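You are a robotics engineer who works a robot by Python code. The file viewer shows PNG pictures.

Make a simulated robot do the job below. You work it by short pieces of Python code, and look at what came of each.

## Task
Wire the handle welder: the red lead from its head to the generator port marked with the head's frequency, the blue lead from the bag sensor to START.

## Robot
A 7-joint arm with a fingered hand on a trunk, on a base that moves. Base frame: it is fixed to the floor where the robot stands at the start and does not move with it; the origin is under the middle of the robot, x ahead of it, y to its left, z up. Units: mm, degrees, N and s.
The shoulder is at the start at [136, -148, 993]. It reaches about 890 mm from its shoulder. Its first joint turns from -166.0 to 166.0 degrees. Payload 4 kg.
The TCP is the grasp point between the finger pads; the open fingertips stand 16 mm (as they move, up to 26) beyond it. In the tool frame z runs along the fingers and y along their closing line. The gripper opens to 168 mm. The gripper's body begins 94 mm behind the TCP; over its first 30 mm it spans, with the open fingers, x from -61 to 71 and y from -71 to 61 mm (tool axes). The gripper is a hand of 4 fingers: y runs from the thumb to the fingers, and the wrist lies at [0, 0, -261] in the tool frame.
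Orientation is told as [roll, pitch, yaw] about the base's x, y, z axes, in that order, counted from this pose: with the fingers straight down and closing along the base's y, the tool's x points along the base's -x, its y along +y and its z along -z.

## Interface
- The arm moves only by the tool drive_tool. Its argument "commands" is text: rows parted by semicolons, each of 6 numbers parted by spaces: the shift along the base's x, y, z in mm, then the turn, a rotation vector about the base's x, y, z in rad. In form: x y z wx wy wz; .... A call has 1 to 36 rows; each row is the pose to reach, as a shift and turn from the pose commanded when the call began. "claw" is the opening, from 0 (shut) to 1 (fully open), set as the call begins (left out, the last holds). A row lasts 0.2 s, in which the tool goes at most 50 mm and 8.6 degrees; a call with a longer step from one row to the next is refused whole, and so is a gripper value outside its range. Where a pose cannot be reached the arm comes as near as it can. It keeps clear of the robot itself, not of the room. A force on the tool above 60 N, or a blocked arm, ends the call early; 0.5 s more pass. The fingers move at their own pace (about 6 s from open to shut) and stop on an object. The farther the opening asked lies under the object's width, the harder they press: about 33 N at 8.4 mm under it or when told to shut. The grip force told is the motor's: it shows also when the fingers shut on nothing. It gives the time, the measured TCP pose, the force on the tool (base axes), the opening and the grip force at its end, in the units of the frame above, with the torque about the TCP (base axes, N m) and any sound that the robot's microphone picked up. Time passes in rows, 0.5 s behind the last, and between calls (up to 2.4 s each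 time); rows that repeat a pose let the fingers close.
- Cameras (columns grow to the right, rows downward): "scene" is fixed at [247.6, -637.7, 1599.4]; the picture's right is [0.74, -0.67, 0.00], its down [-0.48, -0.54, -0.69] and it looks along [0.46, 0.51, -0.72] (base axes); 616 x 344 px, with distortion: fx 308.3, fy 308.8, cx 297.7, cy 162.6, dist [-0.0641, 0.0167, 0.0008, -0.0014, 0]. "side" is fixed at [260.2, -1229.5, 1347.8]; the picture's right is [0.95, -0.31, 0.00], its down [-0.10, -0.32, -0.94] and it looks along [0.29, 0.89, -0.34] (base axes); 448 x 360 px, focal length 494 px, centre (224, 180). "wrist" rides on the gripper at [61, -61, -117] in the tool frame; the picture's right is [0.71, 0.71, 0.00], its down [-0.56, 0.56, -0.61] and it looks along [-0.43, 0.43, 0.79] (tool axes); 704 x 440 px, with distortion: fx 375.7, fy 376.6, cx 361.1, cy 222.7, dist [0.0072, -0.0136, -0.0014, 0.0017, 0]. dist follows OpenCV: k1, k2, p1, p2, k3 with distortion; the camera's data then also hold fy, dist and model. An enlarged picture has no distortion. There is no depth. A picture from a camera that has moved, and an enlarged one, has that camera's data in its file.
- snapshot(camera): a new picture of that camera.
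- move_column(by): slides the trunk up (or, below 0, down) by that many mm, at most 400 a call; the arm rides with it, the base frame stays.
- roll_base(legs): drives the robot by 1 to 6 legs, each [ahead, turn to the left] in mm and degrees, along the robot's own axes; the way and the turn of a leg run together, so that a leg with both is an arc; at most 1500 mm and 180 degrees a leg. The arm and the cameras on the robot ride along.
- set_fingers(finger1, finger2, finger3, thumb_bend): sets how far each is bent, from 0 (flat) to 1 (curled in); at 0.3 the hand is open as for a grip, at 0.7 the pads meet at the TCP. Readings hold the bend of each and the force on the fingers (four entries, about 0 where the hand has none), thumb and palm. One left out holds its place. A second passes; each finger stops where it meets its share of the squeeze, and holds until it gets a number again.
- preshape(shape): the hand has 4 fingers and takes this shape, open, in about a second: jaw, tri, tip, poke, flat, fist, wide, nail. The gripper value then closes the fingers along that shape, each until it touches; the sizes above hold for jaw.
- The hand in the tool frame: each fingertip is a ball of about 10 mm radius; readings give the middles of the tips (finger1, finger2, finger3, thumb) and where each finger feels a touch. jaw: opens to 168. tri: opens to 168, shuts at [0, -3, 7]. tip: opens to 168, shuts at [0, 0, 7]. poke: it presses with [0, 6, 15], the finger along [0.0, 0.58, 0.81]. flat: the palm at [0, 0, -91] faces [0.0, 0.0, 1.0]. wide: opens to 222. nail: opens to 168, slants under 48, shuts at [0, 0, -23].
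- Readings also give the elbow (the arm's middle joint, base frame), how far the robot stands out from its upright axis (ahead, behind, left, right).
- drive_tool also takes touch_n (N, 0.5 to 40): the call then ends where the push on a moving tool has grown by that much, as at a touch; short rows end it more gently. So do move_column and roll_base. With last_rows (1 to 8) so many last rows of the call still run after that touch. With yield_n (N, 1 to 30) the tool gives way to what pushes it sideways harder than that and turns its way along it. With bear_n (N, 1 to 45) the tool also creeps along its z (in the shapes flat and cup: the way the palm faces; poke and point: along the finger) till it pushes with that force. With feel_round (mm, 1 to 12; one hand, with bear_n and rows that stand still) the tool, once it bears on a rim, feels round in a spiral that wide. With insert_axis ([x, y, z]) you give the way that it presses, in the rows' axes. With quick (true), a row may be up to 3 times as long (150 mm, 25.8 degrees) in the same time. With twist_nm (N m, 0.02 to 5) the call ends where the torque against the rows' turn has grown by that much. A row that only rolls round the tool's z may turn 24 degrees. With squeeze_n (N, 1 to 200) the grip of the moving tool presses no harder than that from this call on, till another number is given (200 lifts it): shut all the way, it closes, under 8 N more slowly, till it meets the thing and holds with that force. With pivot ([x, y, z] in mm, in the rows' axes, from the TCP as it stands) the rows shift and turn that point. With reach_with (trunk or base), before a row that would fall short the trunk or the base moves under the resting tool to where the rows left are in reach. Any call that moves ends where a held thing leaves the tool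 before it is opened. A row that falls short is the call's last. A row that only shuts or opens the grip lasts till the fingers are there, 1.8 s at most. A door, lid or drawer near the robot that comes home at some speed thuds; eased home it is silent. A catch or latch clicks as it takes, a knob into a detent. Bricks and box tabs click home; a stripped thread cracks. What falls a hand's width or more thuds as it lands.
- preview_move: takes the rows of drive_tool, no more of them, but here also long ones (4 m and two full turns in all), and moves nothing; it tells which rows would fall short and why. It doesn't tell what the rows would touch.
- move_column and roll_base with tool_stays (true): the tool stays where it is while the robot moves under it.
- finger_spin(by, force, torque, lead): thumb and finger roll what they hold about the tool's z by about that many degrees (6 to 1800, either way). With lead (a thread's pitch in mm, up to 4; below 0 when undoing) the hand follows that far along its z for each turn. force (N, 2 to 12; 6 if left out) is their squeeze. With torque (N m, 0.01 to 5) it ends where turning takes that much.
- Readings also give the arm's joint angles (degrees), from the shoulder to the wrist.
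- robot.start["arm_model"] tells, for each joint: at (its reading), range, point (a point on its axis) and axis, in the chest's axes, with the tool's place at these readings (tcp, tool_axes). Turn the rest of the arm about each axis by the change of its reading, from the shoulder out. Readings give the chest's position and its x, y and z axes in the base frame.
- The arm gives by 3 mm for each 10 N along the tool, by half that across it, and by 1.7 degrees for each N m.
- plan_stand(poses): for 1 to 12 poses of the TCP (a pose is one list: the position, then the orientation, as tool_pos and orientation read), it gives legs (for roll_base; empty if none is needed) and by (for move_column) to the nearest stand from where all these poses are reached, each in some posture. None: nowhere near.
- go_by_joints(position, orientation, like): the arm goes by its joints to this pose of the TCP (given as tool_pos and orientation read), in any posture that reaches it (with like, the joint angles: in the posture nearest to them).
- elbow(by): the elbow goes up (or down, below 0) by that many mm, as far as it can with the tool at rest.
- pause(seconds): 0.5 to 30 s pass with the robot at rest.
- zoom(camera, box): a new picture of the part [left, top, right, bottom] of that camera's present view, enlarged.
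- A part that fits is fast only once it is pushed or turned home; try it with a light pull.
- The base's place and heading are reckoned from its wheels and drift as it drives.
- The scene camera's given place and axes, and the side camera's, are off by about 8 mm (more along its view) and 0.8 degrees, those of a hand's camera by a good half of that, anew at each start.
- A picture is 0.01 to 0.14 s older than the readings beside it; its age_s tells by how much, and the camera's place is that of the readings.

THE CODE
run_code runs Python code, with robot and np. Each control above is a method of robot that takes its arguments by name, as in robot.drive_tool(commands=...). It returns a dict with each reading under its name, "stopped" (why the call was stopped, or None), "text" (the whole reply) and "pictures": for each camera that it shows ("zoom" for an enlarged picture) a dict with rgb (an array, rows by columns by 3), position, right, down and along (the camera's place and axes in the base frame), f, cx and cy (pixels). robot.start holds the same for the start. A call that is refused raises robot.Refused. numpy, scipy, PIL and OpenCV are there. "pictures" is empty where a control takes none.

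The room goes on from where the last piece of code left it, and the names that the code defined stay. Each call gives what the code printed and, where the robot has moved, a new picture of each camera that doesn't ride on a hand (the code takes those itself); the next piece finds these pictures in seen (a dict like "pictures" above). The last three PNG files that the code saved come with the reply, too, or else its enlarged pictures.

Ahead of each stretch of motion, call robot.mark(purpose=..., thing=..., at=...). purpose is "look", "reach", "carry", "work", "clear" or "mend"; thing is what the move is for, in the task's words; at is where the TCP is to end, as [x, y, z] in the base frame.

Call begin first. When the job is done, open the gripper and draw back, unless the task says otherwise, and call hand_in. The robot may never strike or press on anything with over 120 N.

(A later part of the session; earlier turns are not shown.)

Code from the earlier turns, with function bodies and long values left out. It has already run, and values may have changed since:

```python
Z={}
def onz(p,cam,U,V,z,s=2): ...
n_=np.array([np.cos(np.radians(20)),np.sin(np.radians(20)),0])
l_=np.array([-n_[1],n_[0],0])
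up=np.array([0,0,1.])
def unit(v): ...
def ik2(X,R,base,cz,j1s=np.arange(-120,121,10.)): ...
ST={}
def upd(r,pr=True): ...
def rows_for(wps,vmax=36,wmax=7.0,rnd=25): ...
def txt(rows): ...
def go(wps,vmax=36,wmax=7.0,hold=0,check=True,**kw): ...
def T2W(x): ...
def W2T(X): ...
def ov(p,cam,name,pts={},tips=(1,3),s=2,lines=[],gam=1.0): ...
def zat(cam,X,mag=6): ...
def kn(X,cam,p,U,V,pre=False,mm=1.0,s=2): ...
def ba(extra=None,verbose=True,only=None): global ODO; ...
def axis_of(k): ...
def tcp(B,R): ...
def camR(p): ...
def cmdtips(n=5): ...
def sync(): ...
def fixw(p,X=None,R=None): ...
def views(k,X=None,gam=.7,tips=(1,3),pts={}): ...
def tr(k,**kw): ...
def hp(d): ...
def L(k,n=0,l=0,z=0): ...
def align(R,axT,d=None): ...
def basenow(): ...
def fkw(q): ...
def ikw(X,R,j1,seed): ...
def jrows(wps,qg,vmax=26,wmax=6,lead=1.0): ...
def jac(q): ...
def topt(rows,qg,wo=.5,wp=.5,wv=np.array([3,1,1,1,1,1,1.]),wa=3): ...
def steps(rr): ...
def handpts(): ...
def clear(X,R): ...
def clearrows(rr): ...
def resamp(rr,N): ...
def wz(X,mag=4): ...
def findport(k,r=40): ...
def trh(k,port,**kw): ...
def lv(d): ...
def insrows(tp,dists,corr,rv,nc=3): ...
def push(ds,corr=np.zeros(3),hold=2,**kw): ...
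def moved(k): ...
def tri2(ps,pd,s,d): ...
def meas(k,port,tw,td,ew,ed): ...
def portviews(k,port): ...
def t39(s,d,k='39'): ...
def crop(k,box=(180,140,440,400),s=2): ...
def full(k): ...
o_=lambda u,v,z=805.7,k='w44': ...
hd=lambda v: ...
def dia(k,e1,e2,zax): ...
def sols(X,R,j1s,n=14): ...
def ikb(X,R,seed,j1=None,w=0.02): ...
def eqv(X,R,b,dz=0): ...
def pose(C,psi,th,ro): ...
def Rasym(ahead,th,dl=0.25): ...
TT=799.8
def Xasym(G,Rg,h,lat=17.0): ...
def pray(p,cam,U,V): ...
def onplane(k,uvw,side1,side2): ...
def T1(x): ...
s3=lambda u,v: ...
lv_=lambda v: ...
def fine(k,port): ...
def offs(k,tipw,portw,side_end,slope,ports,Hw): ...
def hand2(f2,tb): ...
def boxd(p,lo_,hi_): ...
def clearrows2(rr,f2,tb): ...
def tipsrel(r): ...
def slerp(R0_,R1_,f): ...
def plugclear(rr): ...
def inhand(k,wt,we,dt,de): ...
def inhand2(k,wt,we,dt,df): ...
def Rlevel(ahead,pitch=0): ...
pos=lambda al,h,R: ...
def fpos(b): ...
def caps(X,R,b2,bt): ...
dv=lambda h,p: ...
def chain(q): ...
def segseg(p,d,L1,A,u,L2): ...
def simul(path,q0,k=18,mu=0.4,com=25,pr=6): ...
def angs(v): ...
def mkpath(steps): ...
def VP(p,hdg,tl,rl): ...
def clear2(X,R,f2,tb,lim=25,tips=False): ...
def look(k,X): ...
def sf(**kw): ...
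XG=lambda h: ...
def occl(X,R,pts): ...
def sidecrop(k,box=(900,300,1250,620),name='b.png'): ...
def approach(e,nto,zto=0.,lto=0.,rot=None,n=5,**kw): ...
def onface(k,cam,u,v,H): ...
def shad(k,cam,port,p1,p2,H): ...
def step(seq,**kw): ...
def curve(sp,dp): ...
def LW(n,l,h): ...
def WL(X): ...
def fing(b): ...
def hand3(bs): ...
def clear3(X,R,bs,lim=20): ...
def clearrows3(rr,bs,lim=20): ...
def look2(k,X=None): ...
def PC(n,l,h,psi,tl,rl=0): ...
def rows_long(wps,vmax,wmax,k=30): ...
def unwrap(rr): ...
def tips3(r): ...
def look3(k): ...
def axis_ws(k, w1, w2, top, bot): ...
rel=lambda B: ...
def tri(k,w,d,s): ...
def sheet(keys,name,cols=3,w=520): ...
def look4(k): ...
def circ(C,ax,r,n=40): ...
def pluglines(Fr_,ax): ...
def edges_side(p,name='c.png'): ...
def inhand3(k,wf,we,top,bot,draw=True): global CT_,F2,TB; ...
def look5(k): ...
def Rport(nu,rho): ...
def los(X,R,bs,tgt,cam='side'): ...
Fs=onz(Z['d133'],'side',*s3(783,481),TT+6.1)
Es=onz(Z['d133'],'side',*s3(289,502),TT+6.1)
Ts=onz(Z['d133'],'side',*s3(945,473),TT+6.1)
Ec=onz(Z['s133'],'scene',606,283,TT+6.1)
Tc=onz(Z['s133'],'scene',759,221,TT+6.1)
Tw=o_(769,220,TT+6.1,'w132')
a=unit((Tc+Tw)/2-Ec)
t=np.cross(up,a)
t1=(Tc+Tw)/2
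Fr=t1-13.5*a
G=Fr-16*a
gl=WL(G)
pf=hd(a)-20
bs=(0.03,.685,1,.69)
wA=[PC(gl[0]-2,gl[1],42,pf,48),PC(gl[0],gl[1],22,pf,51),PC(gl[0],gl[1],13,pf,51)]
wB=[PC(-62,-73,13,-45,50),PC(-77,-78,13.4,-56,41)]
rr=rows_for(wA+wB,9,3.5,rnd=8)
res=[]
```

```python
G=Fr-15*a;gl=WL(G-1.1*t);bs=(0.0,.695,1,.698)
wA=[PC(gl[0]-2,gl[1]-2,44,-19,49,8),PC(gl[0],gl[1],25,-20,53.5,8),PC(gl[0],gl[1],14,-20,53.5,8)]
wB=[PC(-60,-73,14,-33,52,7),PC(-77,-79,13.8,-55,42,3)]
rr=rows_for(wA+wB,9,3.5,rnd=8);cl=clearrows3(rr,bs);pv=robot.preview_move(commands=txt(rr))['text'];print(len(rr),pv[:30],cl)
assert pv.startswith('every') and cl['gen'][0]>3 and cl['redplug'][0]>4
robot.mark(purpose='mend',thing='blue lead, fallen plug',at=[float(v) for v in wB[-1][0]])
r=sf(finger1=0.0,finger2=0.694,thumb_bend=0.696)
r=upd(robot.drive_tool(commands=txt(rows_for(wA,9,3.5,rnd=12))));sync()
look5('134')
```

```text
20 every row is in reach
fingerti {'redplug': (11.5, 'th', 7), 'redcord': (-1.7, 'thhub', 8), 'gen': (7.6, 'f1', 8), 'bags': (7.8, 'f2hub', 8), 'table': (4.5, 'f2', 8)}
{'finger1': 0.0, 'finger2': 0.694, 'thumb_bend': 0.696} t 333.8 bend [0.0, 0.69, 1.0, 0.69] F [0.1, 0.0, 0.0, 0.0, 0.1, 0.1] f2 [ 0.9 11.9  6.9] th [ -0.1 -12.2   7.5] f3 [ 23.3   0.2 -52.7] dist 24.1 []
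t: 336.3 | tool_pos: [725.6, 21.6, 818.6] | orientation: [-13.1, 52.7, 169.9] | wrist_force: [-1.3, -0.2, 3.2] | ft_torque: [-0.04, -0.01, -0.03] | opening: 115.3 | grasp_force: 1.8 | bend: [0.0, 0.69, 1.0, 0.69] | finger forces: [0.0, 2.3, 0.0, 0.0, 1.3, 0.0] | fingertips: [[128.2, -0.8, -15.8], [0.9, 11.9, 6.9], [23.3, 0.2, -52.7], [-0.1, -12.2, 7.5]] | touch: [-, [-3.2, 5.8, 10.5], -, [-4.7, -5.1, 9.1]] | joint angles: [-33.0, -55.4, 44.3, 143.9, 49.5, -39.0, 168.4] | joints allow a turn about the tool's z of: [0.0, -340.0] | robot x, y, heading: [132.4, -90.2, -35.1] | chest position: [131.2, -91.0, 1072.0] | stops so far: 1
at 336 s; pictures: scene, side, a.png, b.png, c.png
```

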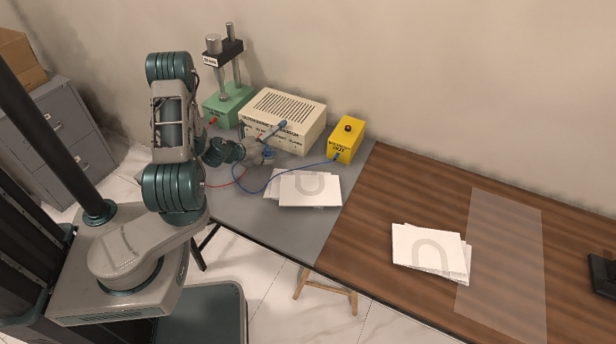

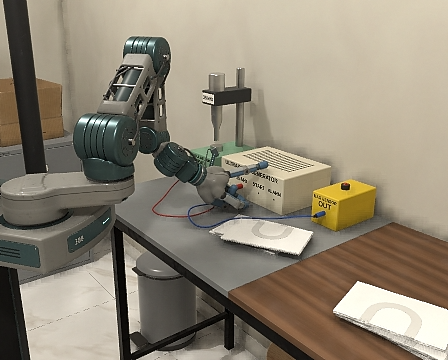

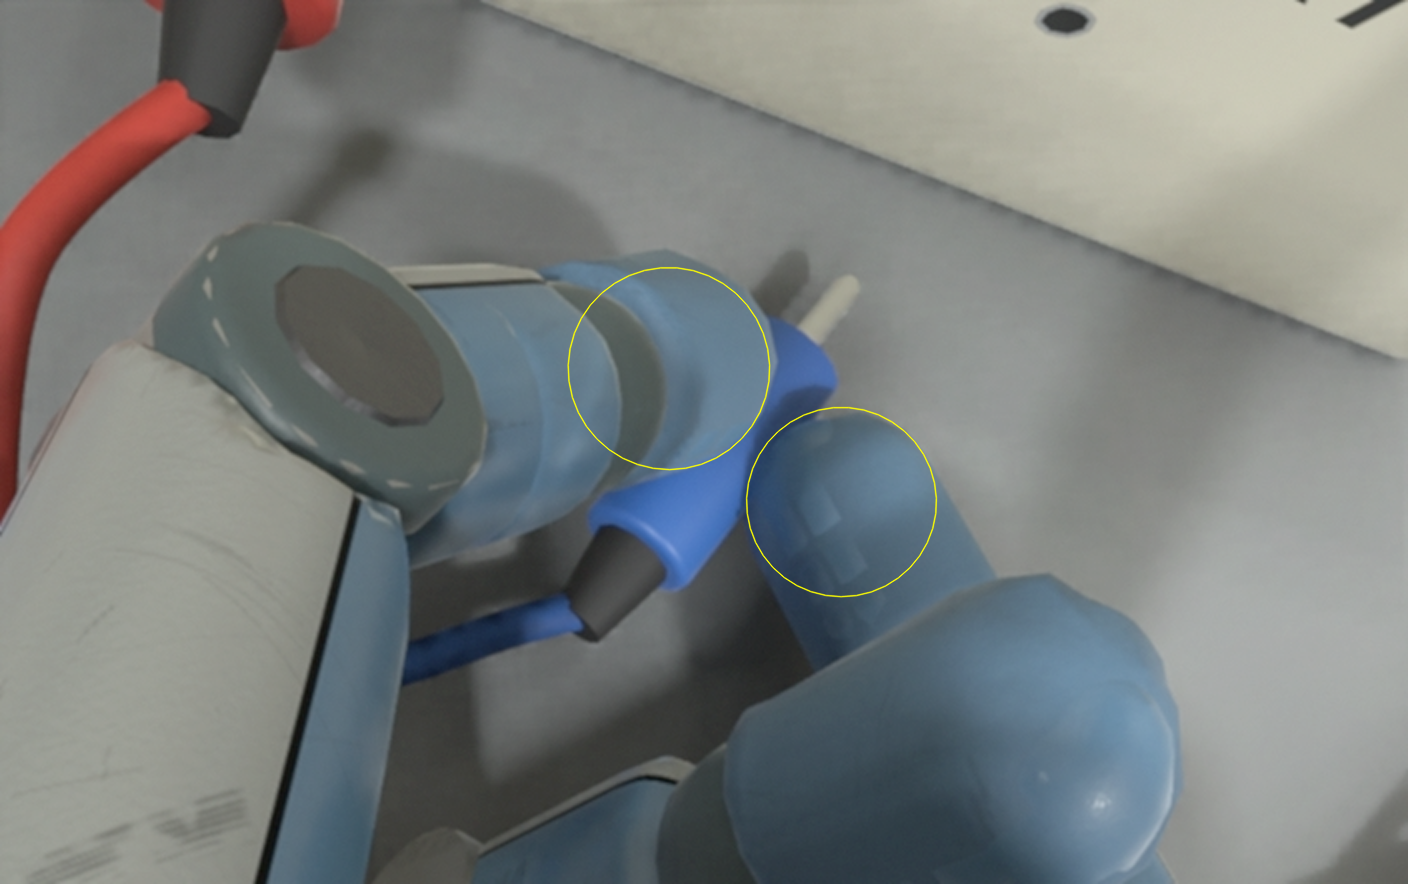

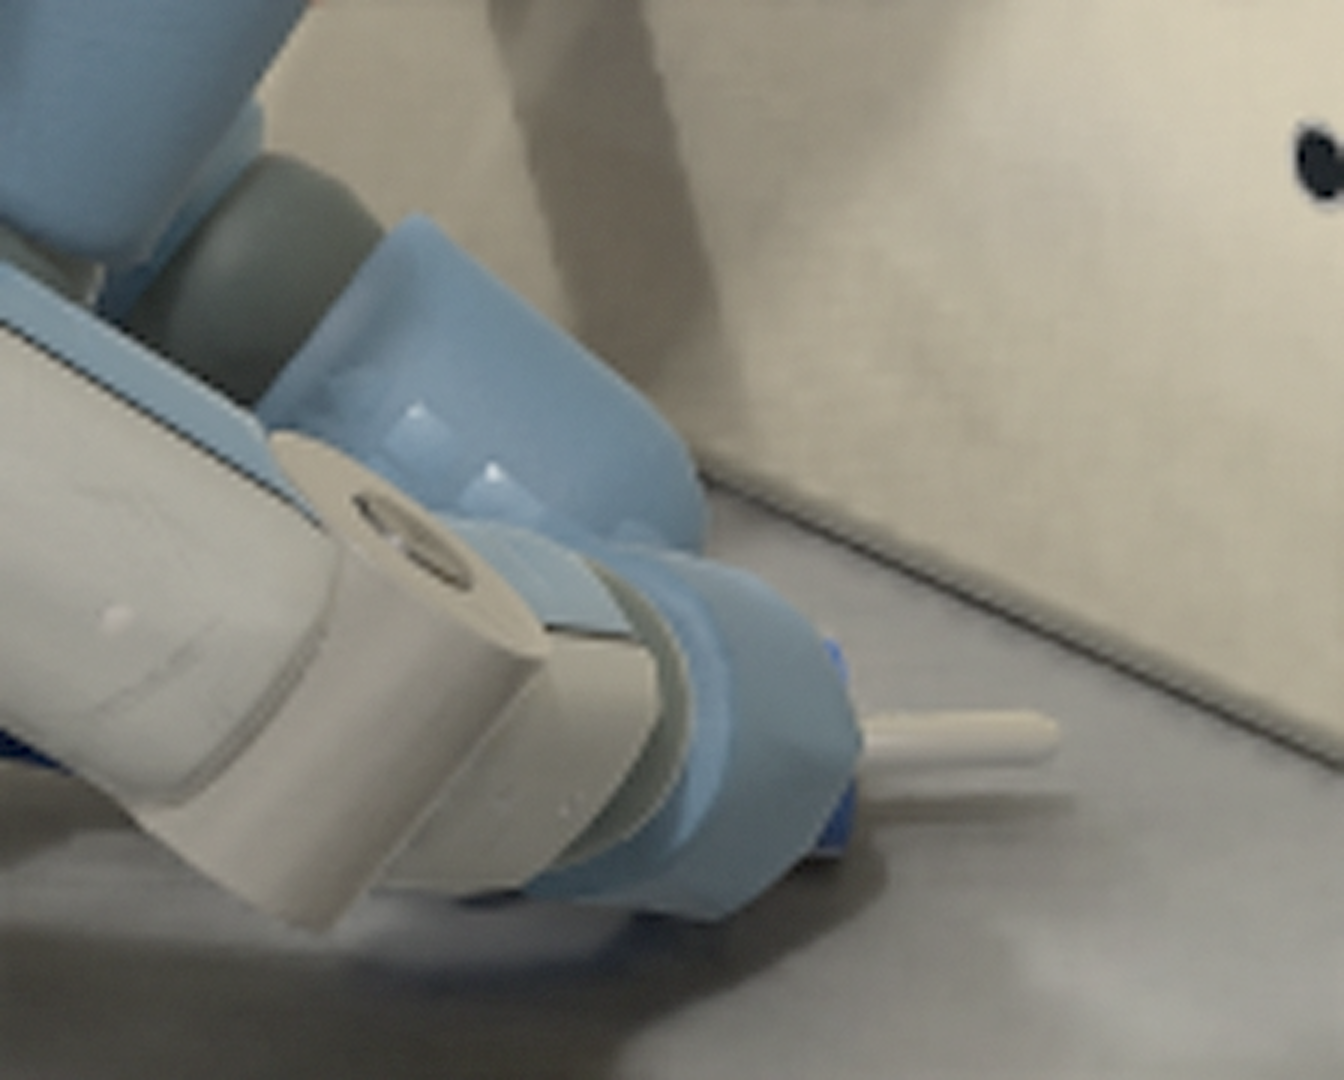

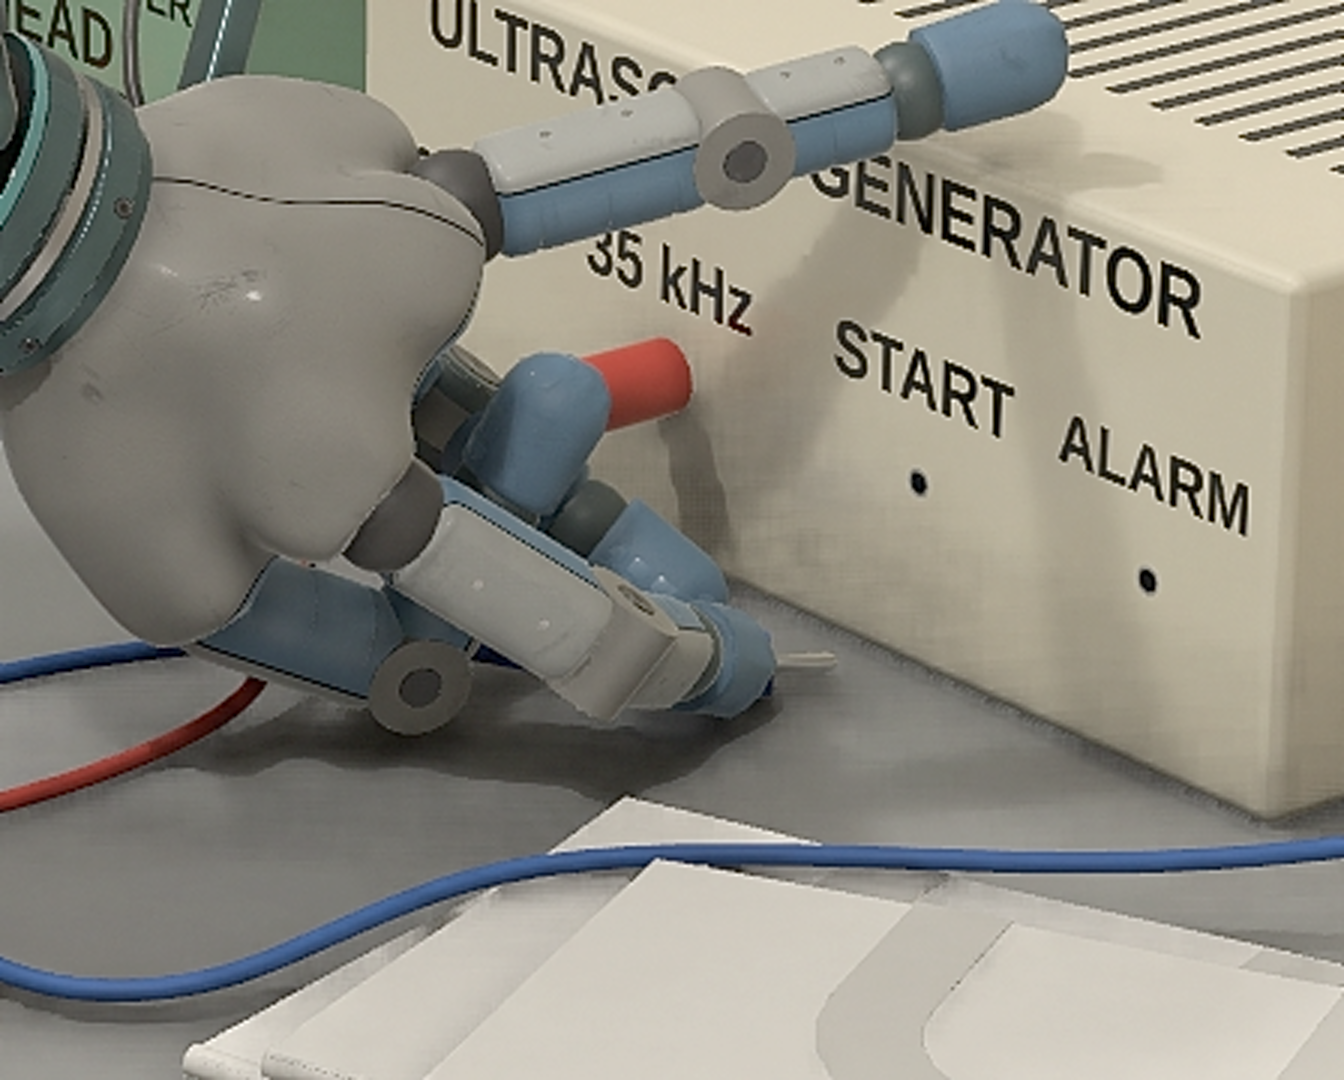

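```python
rr=rows_for(wB,7,4.5,rnd=20);pv=robot.preview_move(commands=txt(rr))['text'];print(len(rr),pv[:30],clearrows3(rr,bs));assert pv.startswith('every')
r=upd(robot.drive_tool(commands=txt(rr)));sync()
look5('135')
```

```text
11 every row is in reach
fingerti {'gen': (6.8, 'f1', 0), 'bags': (6.6, 'f2hub', 0), 'table': (4.2, 'f2', 0), 'redplug': (12.3, 'th', 0), 'redcord': (-1.1, 'thhub', 0)}
t: 337.7 | tool_pos: [713.4, 4.1, 820.0] | orientation: [-10.6, 50.0, 154.9] | wrist_force: [1.5, -0.2, 2.7] | ft_torque: [0.03, -0.01, 0.04] | opening: 114.6 | grasp_force: 1.8 | bend: [0.0, 0.69, 1.0, 0.68] | finger forces: [0.0, 1.4, 0.0, 0.1, 1.5, 0.0] | fingertips: [[128.2, -0.8, -15.8], [0.9, 11.9, 6.9], [23.3, 0.2, -52.7], [0.3, -8.5, 4.0]] | touch: [-, [-4.9, 6.1, 10.2], -, [-5.3, -4.3, 8.1]] | joint angles: [-16.0, -82.4, 43.5, 128.0, 48.7, -6.4, 172.4] | joints allow a turn about the tool's z of: [0.0, -350.0] | robot x, y, heading: [132.4, -90.2, -35.1] | chest position: [132.3, -92.1, 1072.7] | stops so far: 1 | stopped in row 6: the held thing left the tool; the commanded pose is now the measured one
at 338 s; pictures: scene, side, a.png, b.png, c.png
```

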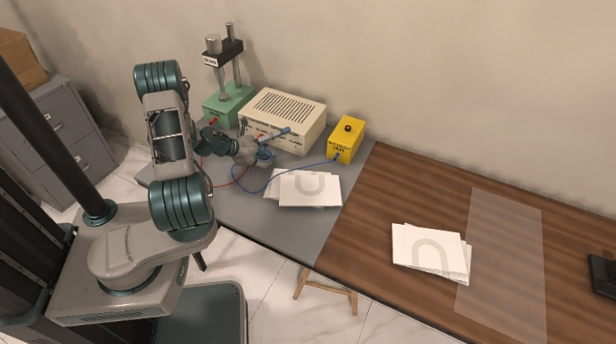

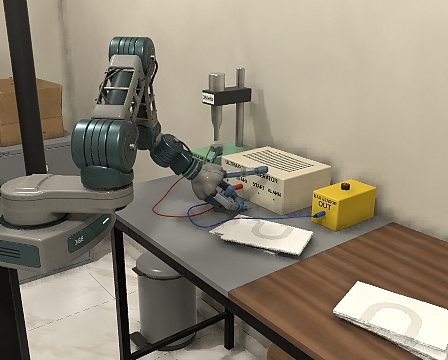

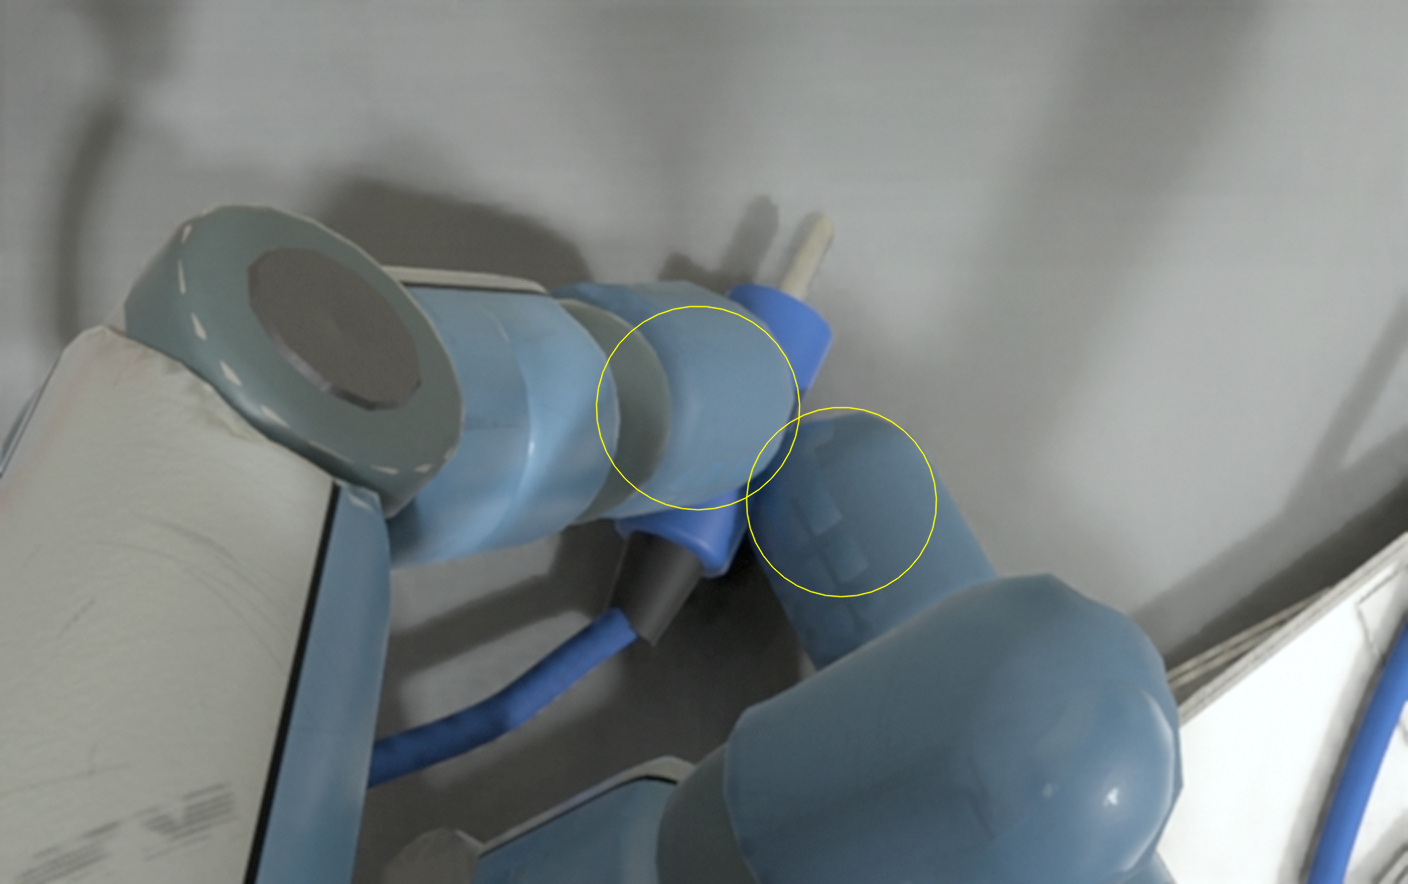

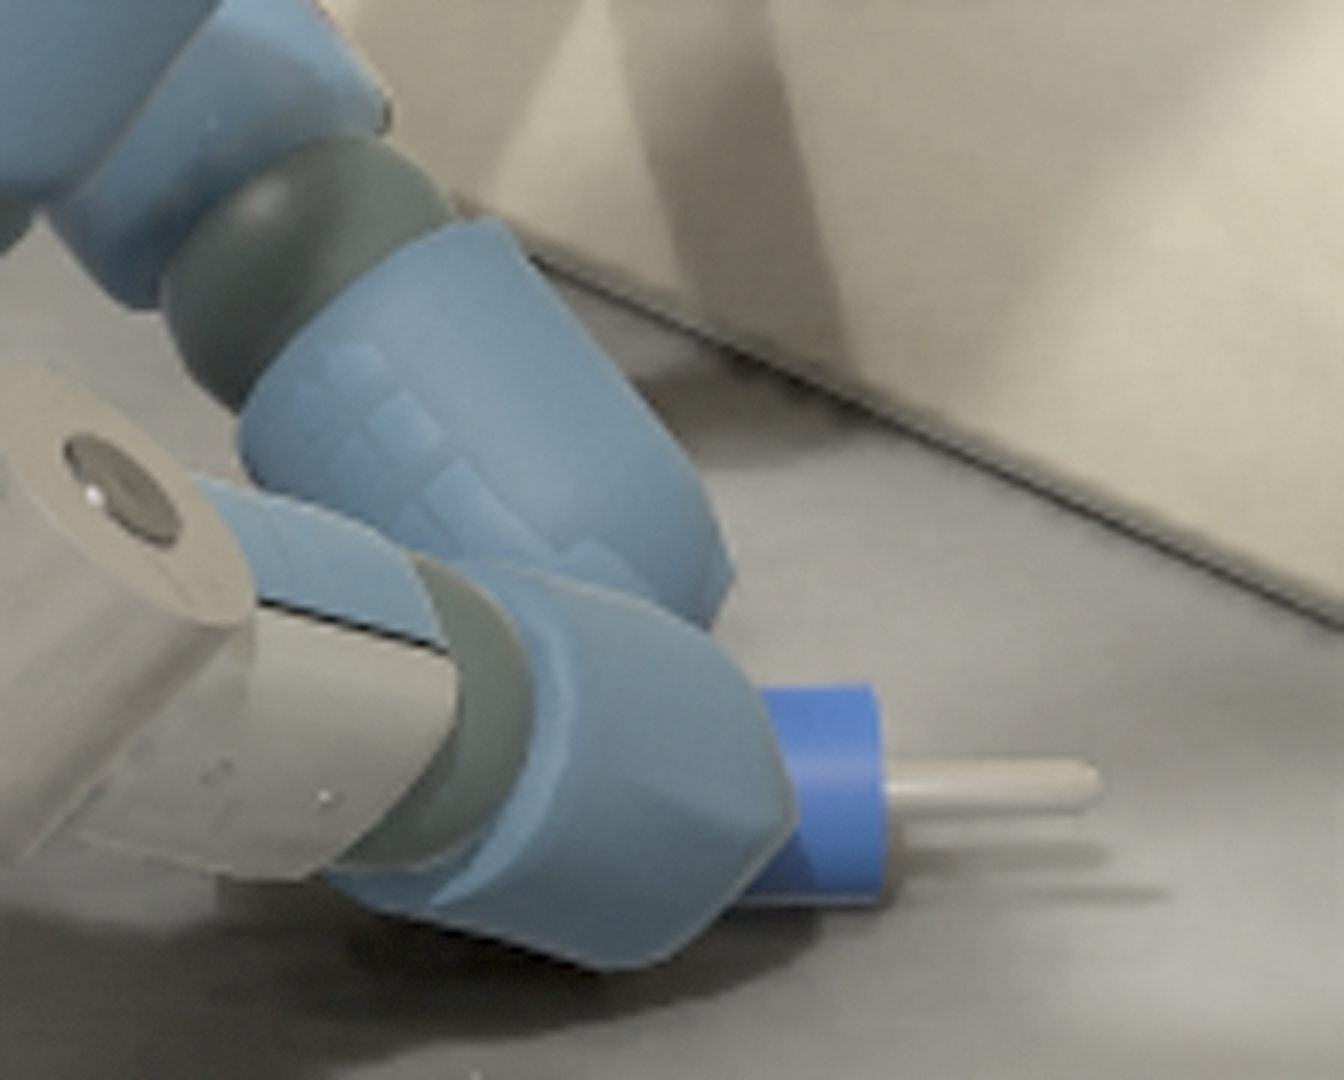

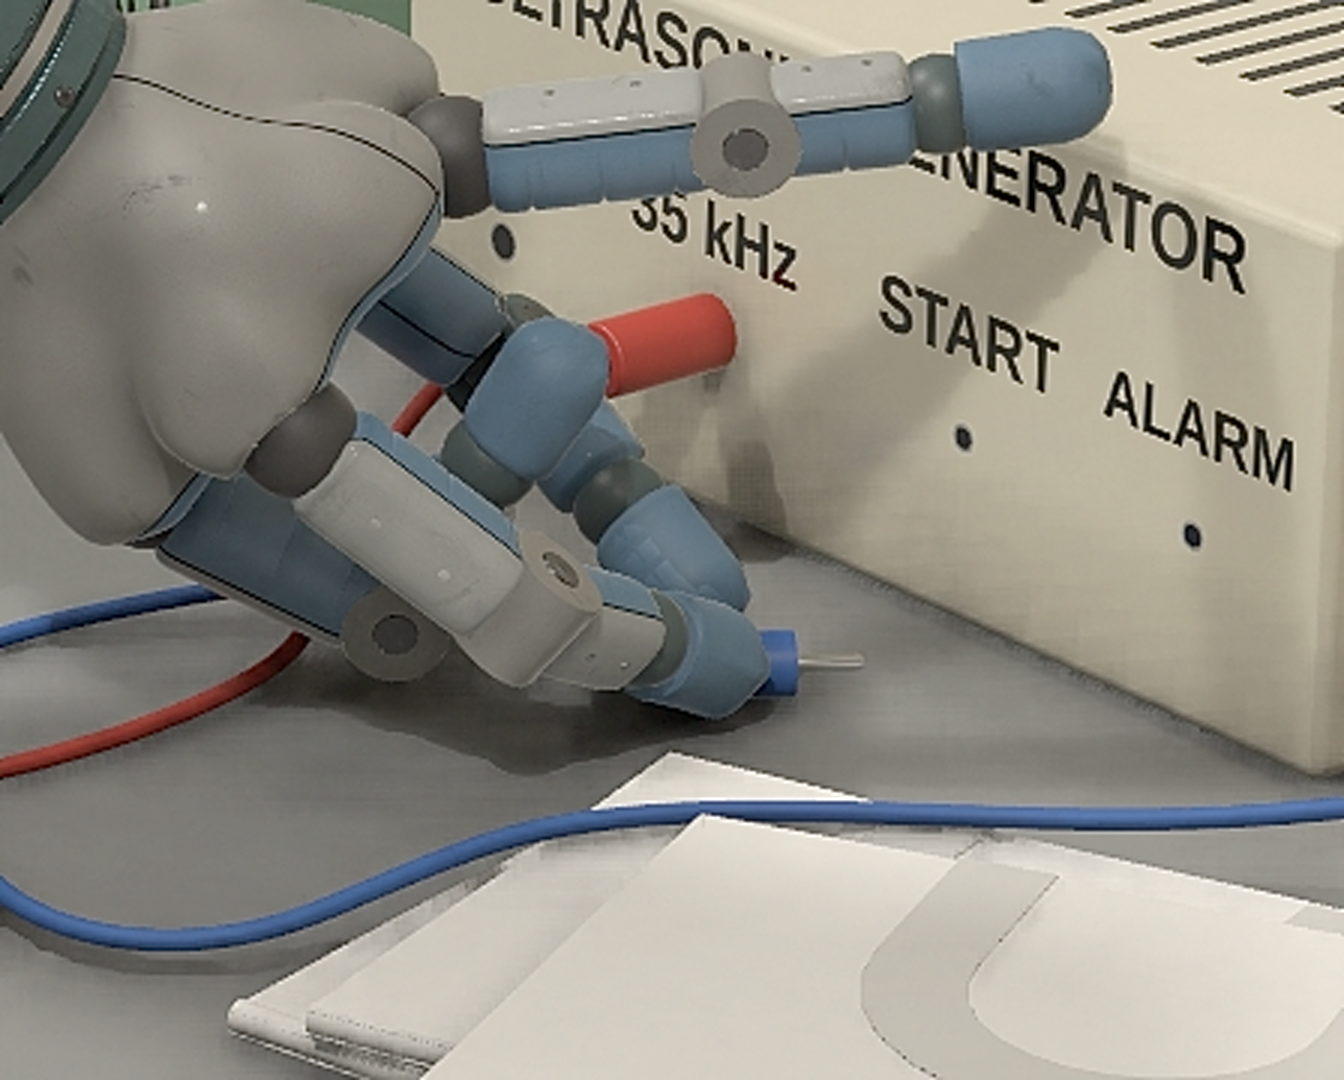

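```python
print(WL(T2W([0,0,7])))
wB=[PC(-81,-75,14,-44,46,4)]
rr=rows_for(wB,7,4.5);pv=robot.preview_move(commands=txt(rr))['text'];print(len(rr),pv[:30],clearrows3(rr,bs));assert pv.startswith('every')
r=upd(robot.drive_tool(commands=txt(rr)));sync()
look5('136')
```

```text
[-62.81 -73.42  15.12]
5 every row is in reach
fingerti {'gen': (17.0, 'f1tip', 0), 'bags': (13.2, 'f2', 0), 'table': (6.1, 'f2', 0), 'redplug': (17.2, 'th', 0), 'redcord': (0.7, 'f3hub', 0)}
t: 338.9 | tool_pos: [707.3, 0.6, 818.7] | orientation: [-8.8, 48.2, 153.7] | wrist_force: [-0.4, 0.8, -0.4] | ft_torque: [0.01, -0.01, -0.01] | opening: 116.4 | grasp_force: 0.2 | bend: [0.0, 0.69, 1.0, 0.67] | finger forces: [0.0, 0.1, 0.0, 0.1, 0.0, 0.1] | fingertips: [[128.2, -0.8, -15.8], [-0.1, 11.5, 6.5], [23.3, 0.2, -52.7], [0.1, -18.3, 7.8]] | joint angles: [-17.0, -81.4, 42.2, 127.4, 47.4, -2.1, 172.0] | joints allow a turn about the tool's z of: [0.0, -340.0] | robot x, y, heading: [132.4, -90.2, -35.1] | chest position: [132.5, -92.0, 1072.7] | stops so far: 1 | stopped in row 3: the held thing left the tool; the commanded pose is now the measured one
at 339 s; pictures: scene, side, a.png, b.png, c.png
```

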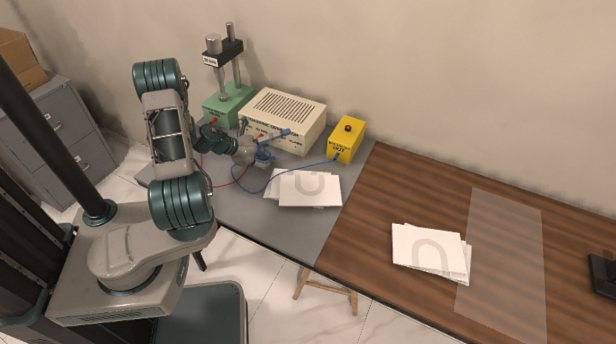

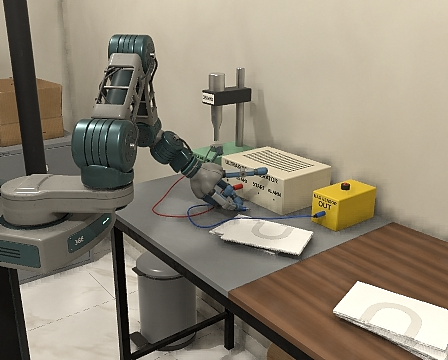

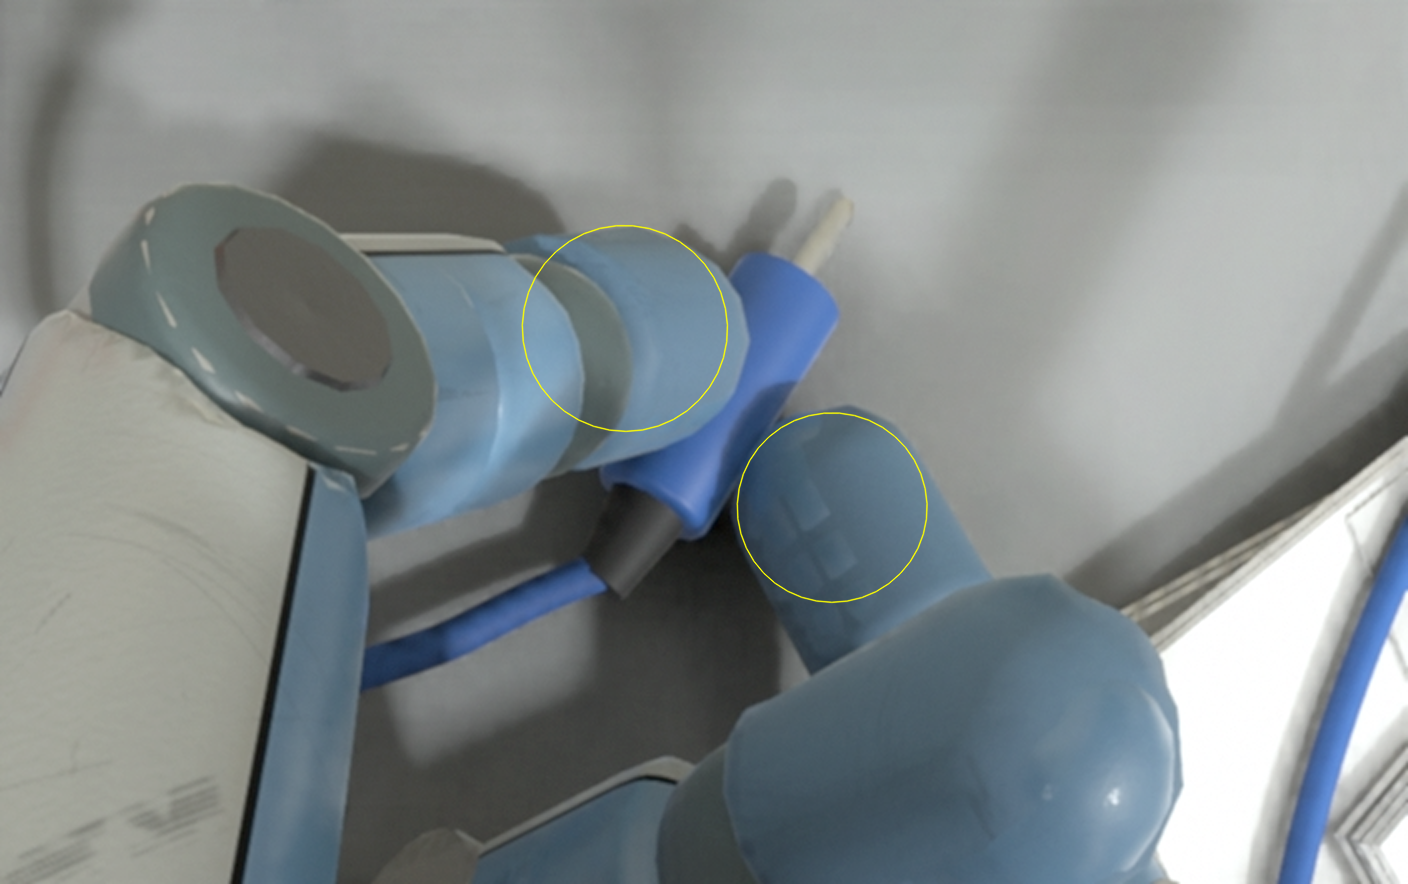

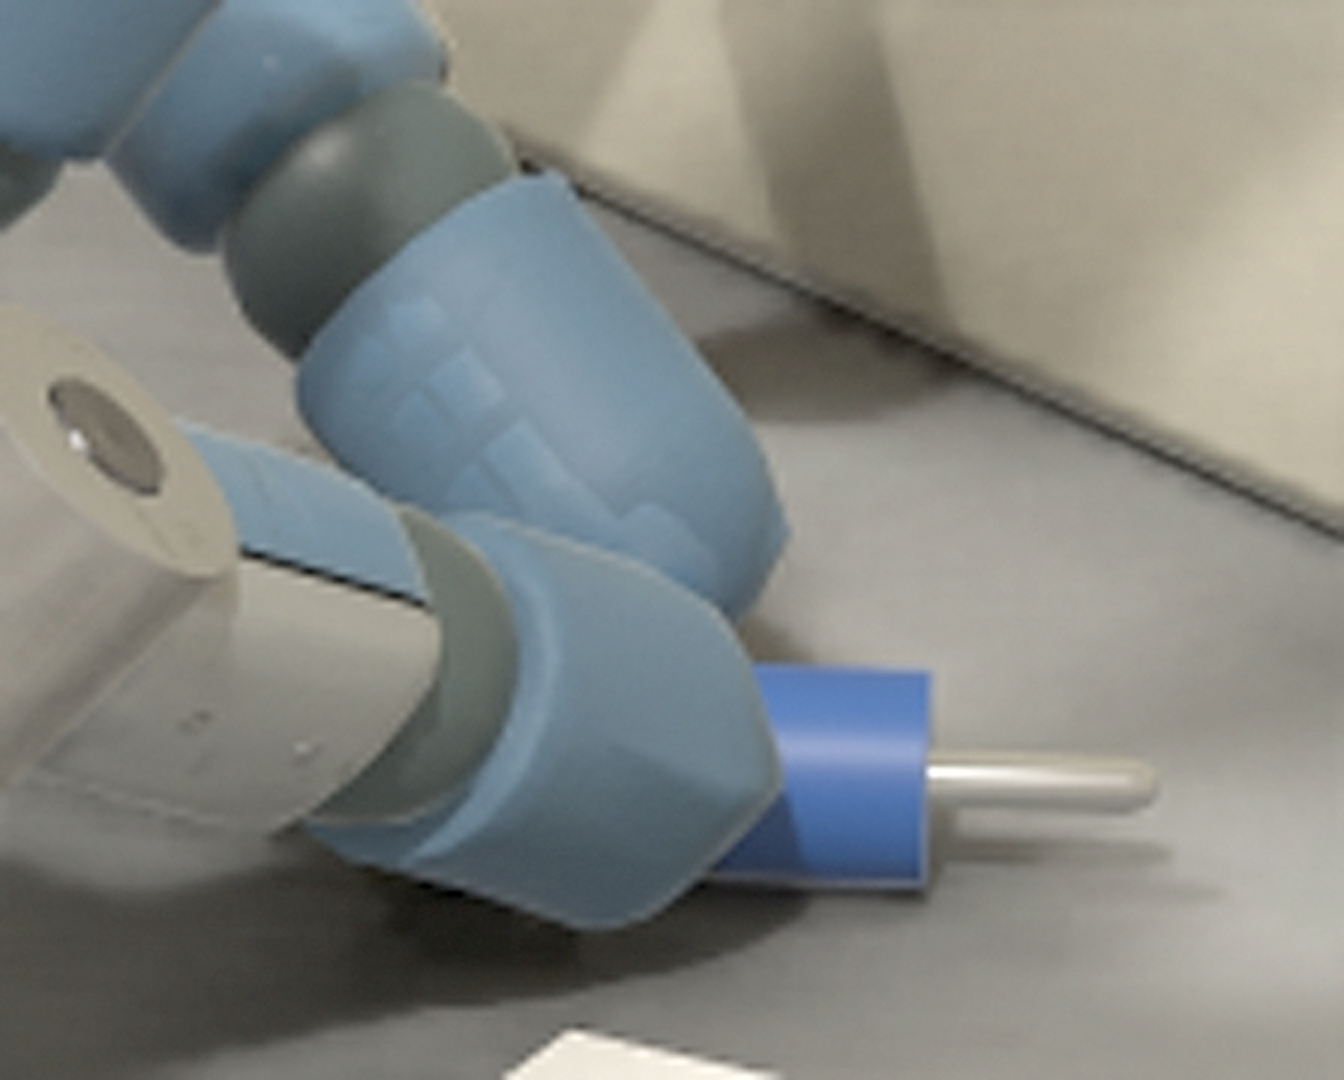

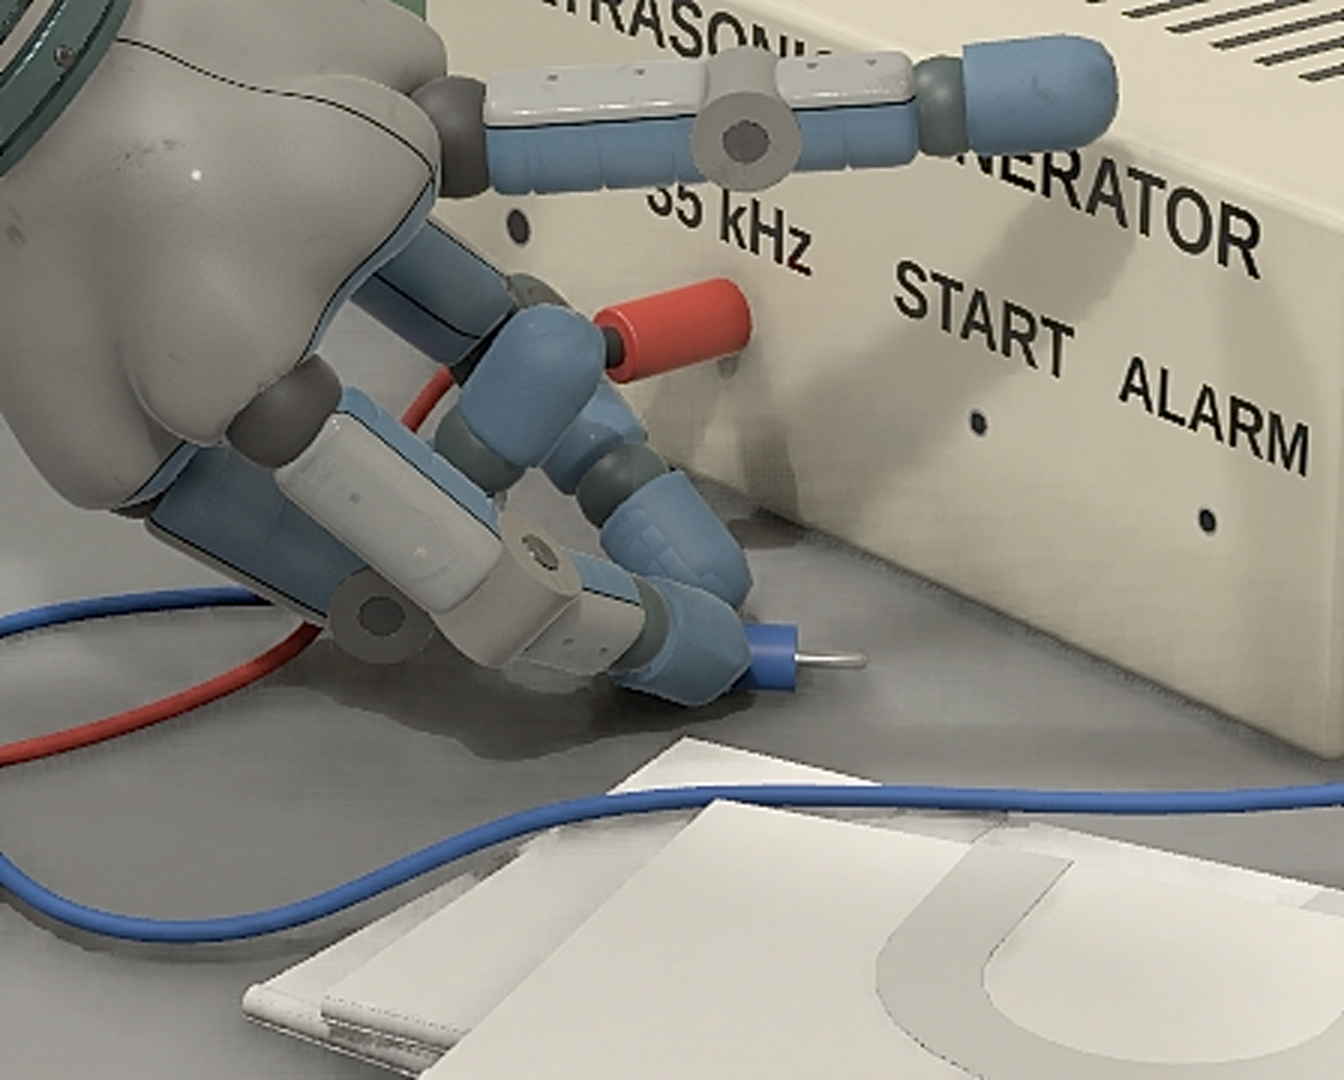

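```python
Tw=o_(848,196,TT+6.1,'w136');Ew=o_(603,577,TT+6.1,'w136');a=unit(Tw-Ew);t=np.cross(up,a);Fr=Tw-13.5*a;G=Fr-17*a
print(WL(Tw),WL(Ew),hd(a)-20,WL(G),'pinch',rel(T2W([0,0,7])))
d0=-rel(T2W([0,0,7]))[1]*t-0.8*t+2.5*a
D_=-19*n_+1*l_
rows=[np.r_[u_*d0+v_*D_+z_*up,0,0,0] for u_,v_,z_ in ((.5,0,0),(1,0,0),(1,0,-.5),(1,.08,-.8),(1,.3,-.8),(1,.6,-.8),(1,.87,-.8),(1,1,-.8))]
pv=robot.preview_move(commands=txt(rows))['text'];print(pv[:30],clearrows3(rows,bs));assert pv.startswith('every')
r=upd(robot.drive_tool(commands=txt(rows)));sync()
look5('137')
```

```text
[-43.06 -95.18   6.1 ] [-82.15 -59.5    6.1 ] -42.39836994281116 [-65.59 -74.62   6.1 ] pinch [-3.5 -3.3 14.4]
every row is in reach
fingerti {'gen': (16.1, 'f1tip', 2), 'bags': (12.9, 'f2', 3), 'table': (5.1, 'f2', 3), 'redplug': (16.7, 'th', 2), 'redcord': (0.3, 'f3hub', 3)}
t: 341.3 | tool_pos: [691.4, -3.5, 818.4] | orientation: [-8.8, 48.3, 153.6] | wrist_force: [0.0, 0.4, 1.5] | ft_torque: [-0.02, 0.01, 0.0] | opening: 115.2 | grasp_force: 1.3 | bend: [0.0, 0.68, 1.0, 0.68] | finger forces: [0.0, 1.5, 0.1, 0.0, 1.4, 0.1] | fingertips: [[128.2, -0.8, -15.8], [-0.3, 12.7, 6.2], [23.3, 0.2, -52.7], [0.2, -12.1, 5.8]] | touch: [-, [-2.8, 6.0, 9.9], -, [-2.6, -5.3, 8.0]] | joint angles: [-10.6, -90.5, 42.3, 126.1, 48.0, 0.6, 172.9] | joints allow a turn about the tool's z of: [0.0, -350.0] | robot x, y, heading: [132.4, -90.2, -35.1] | chest position: [132.4, -91.7, 1069.7] | stops so far: 1
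at 341 s; pictures: scene, side, a.png, b.png, c.png
```

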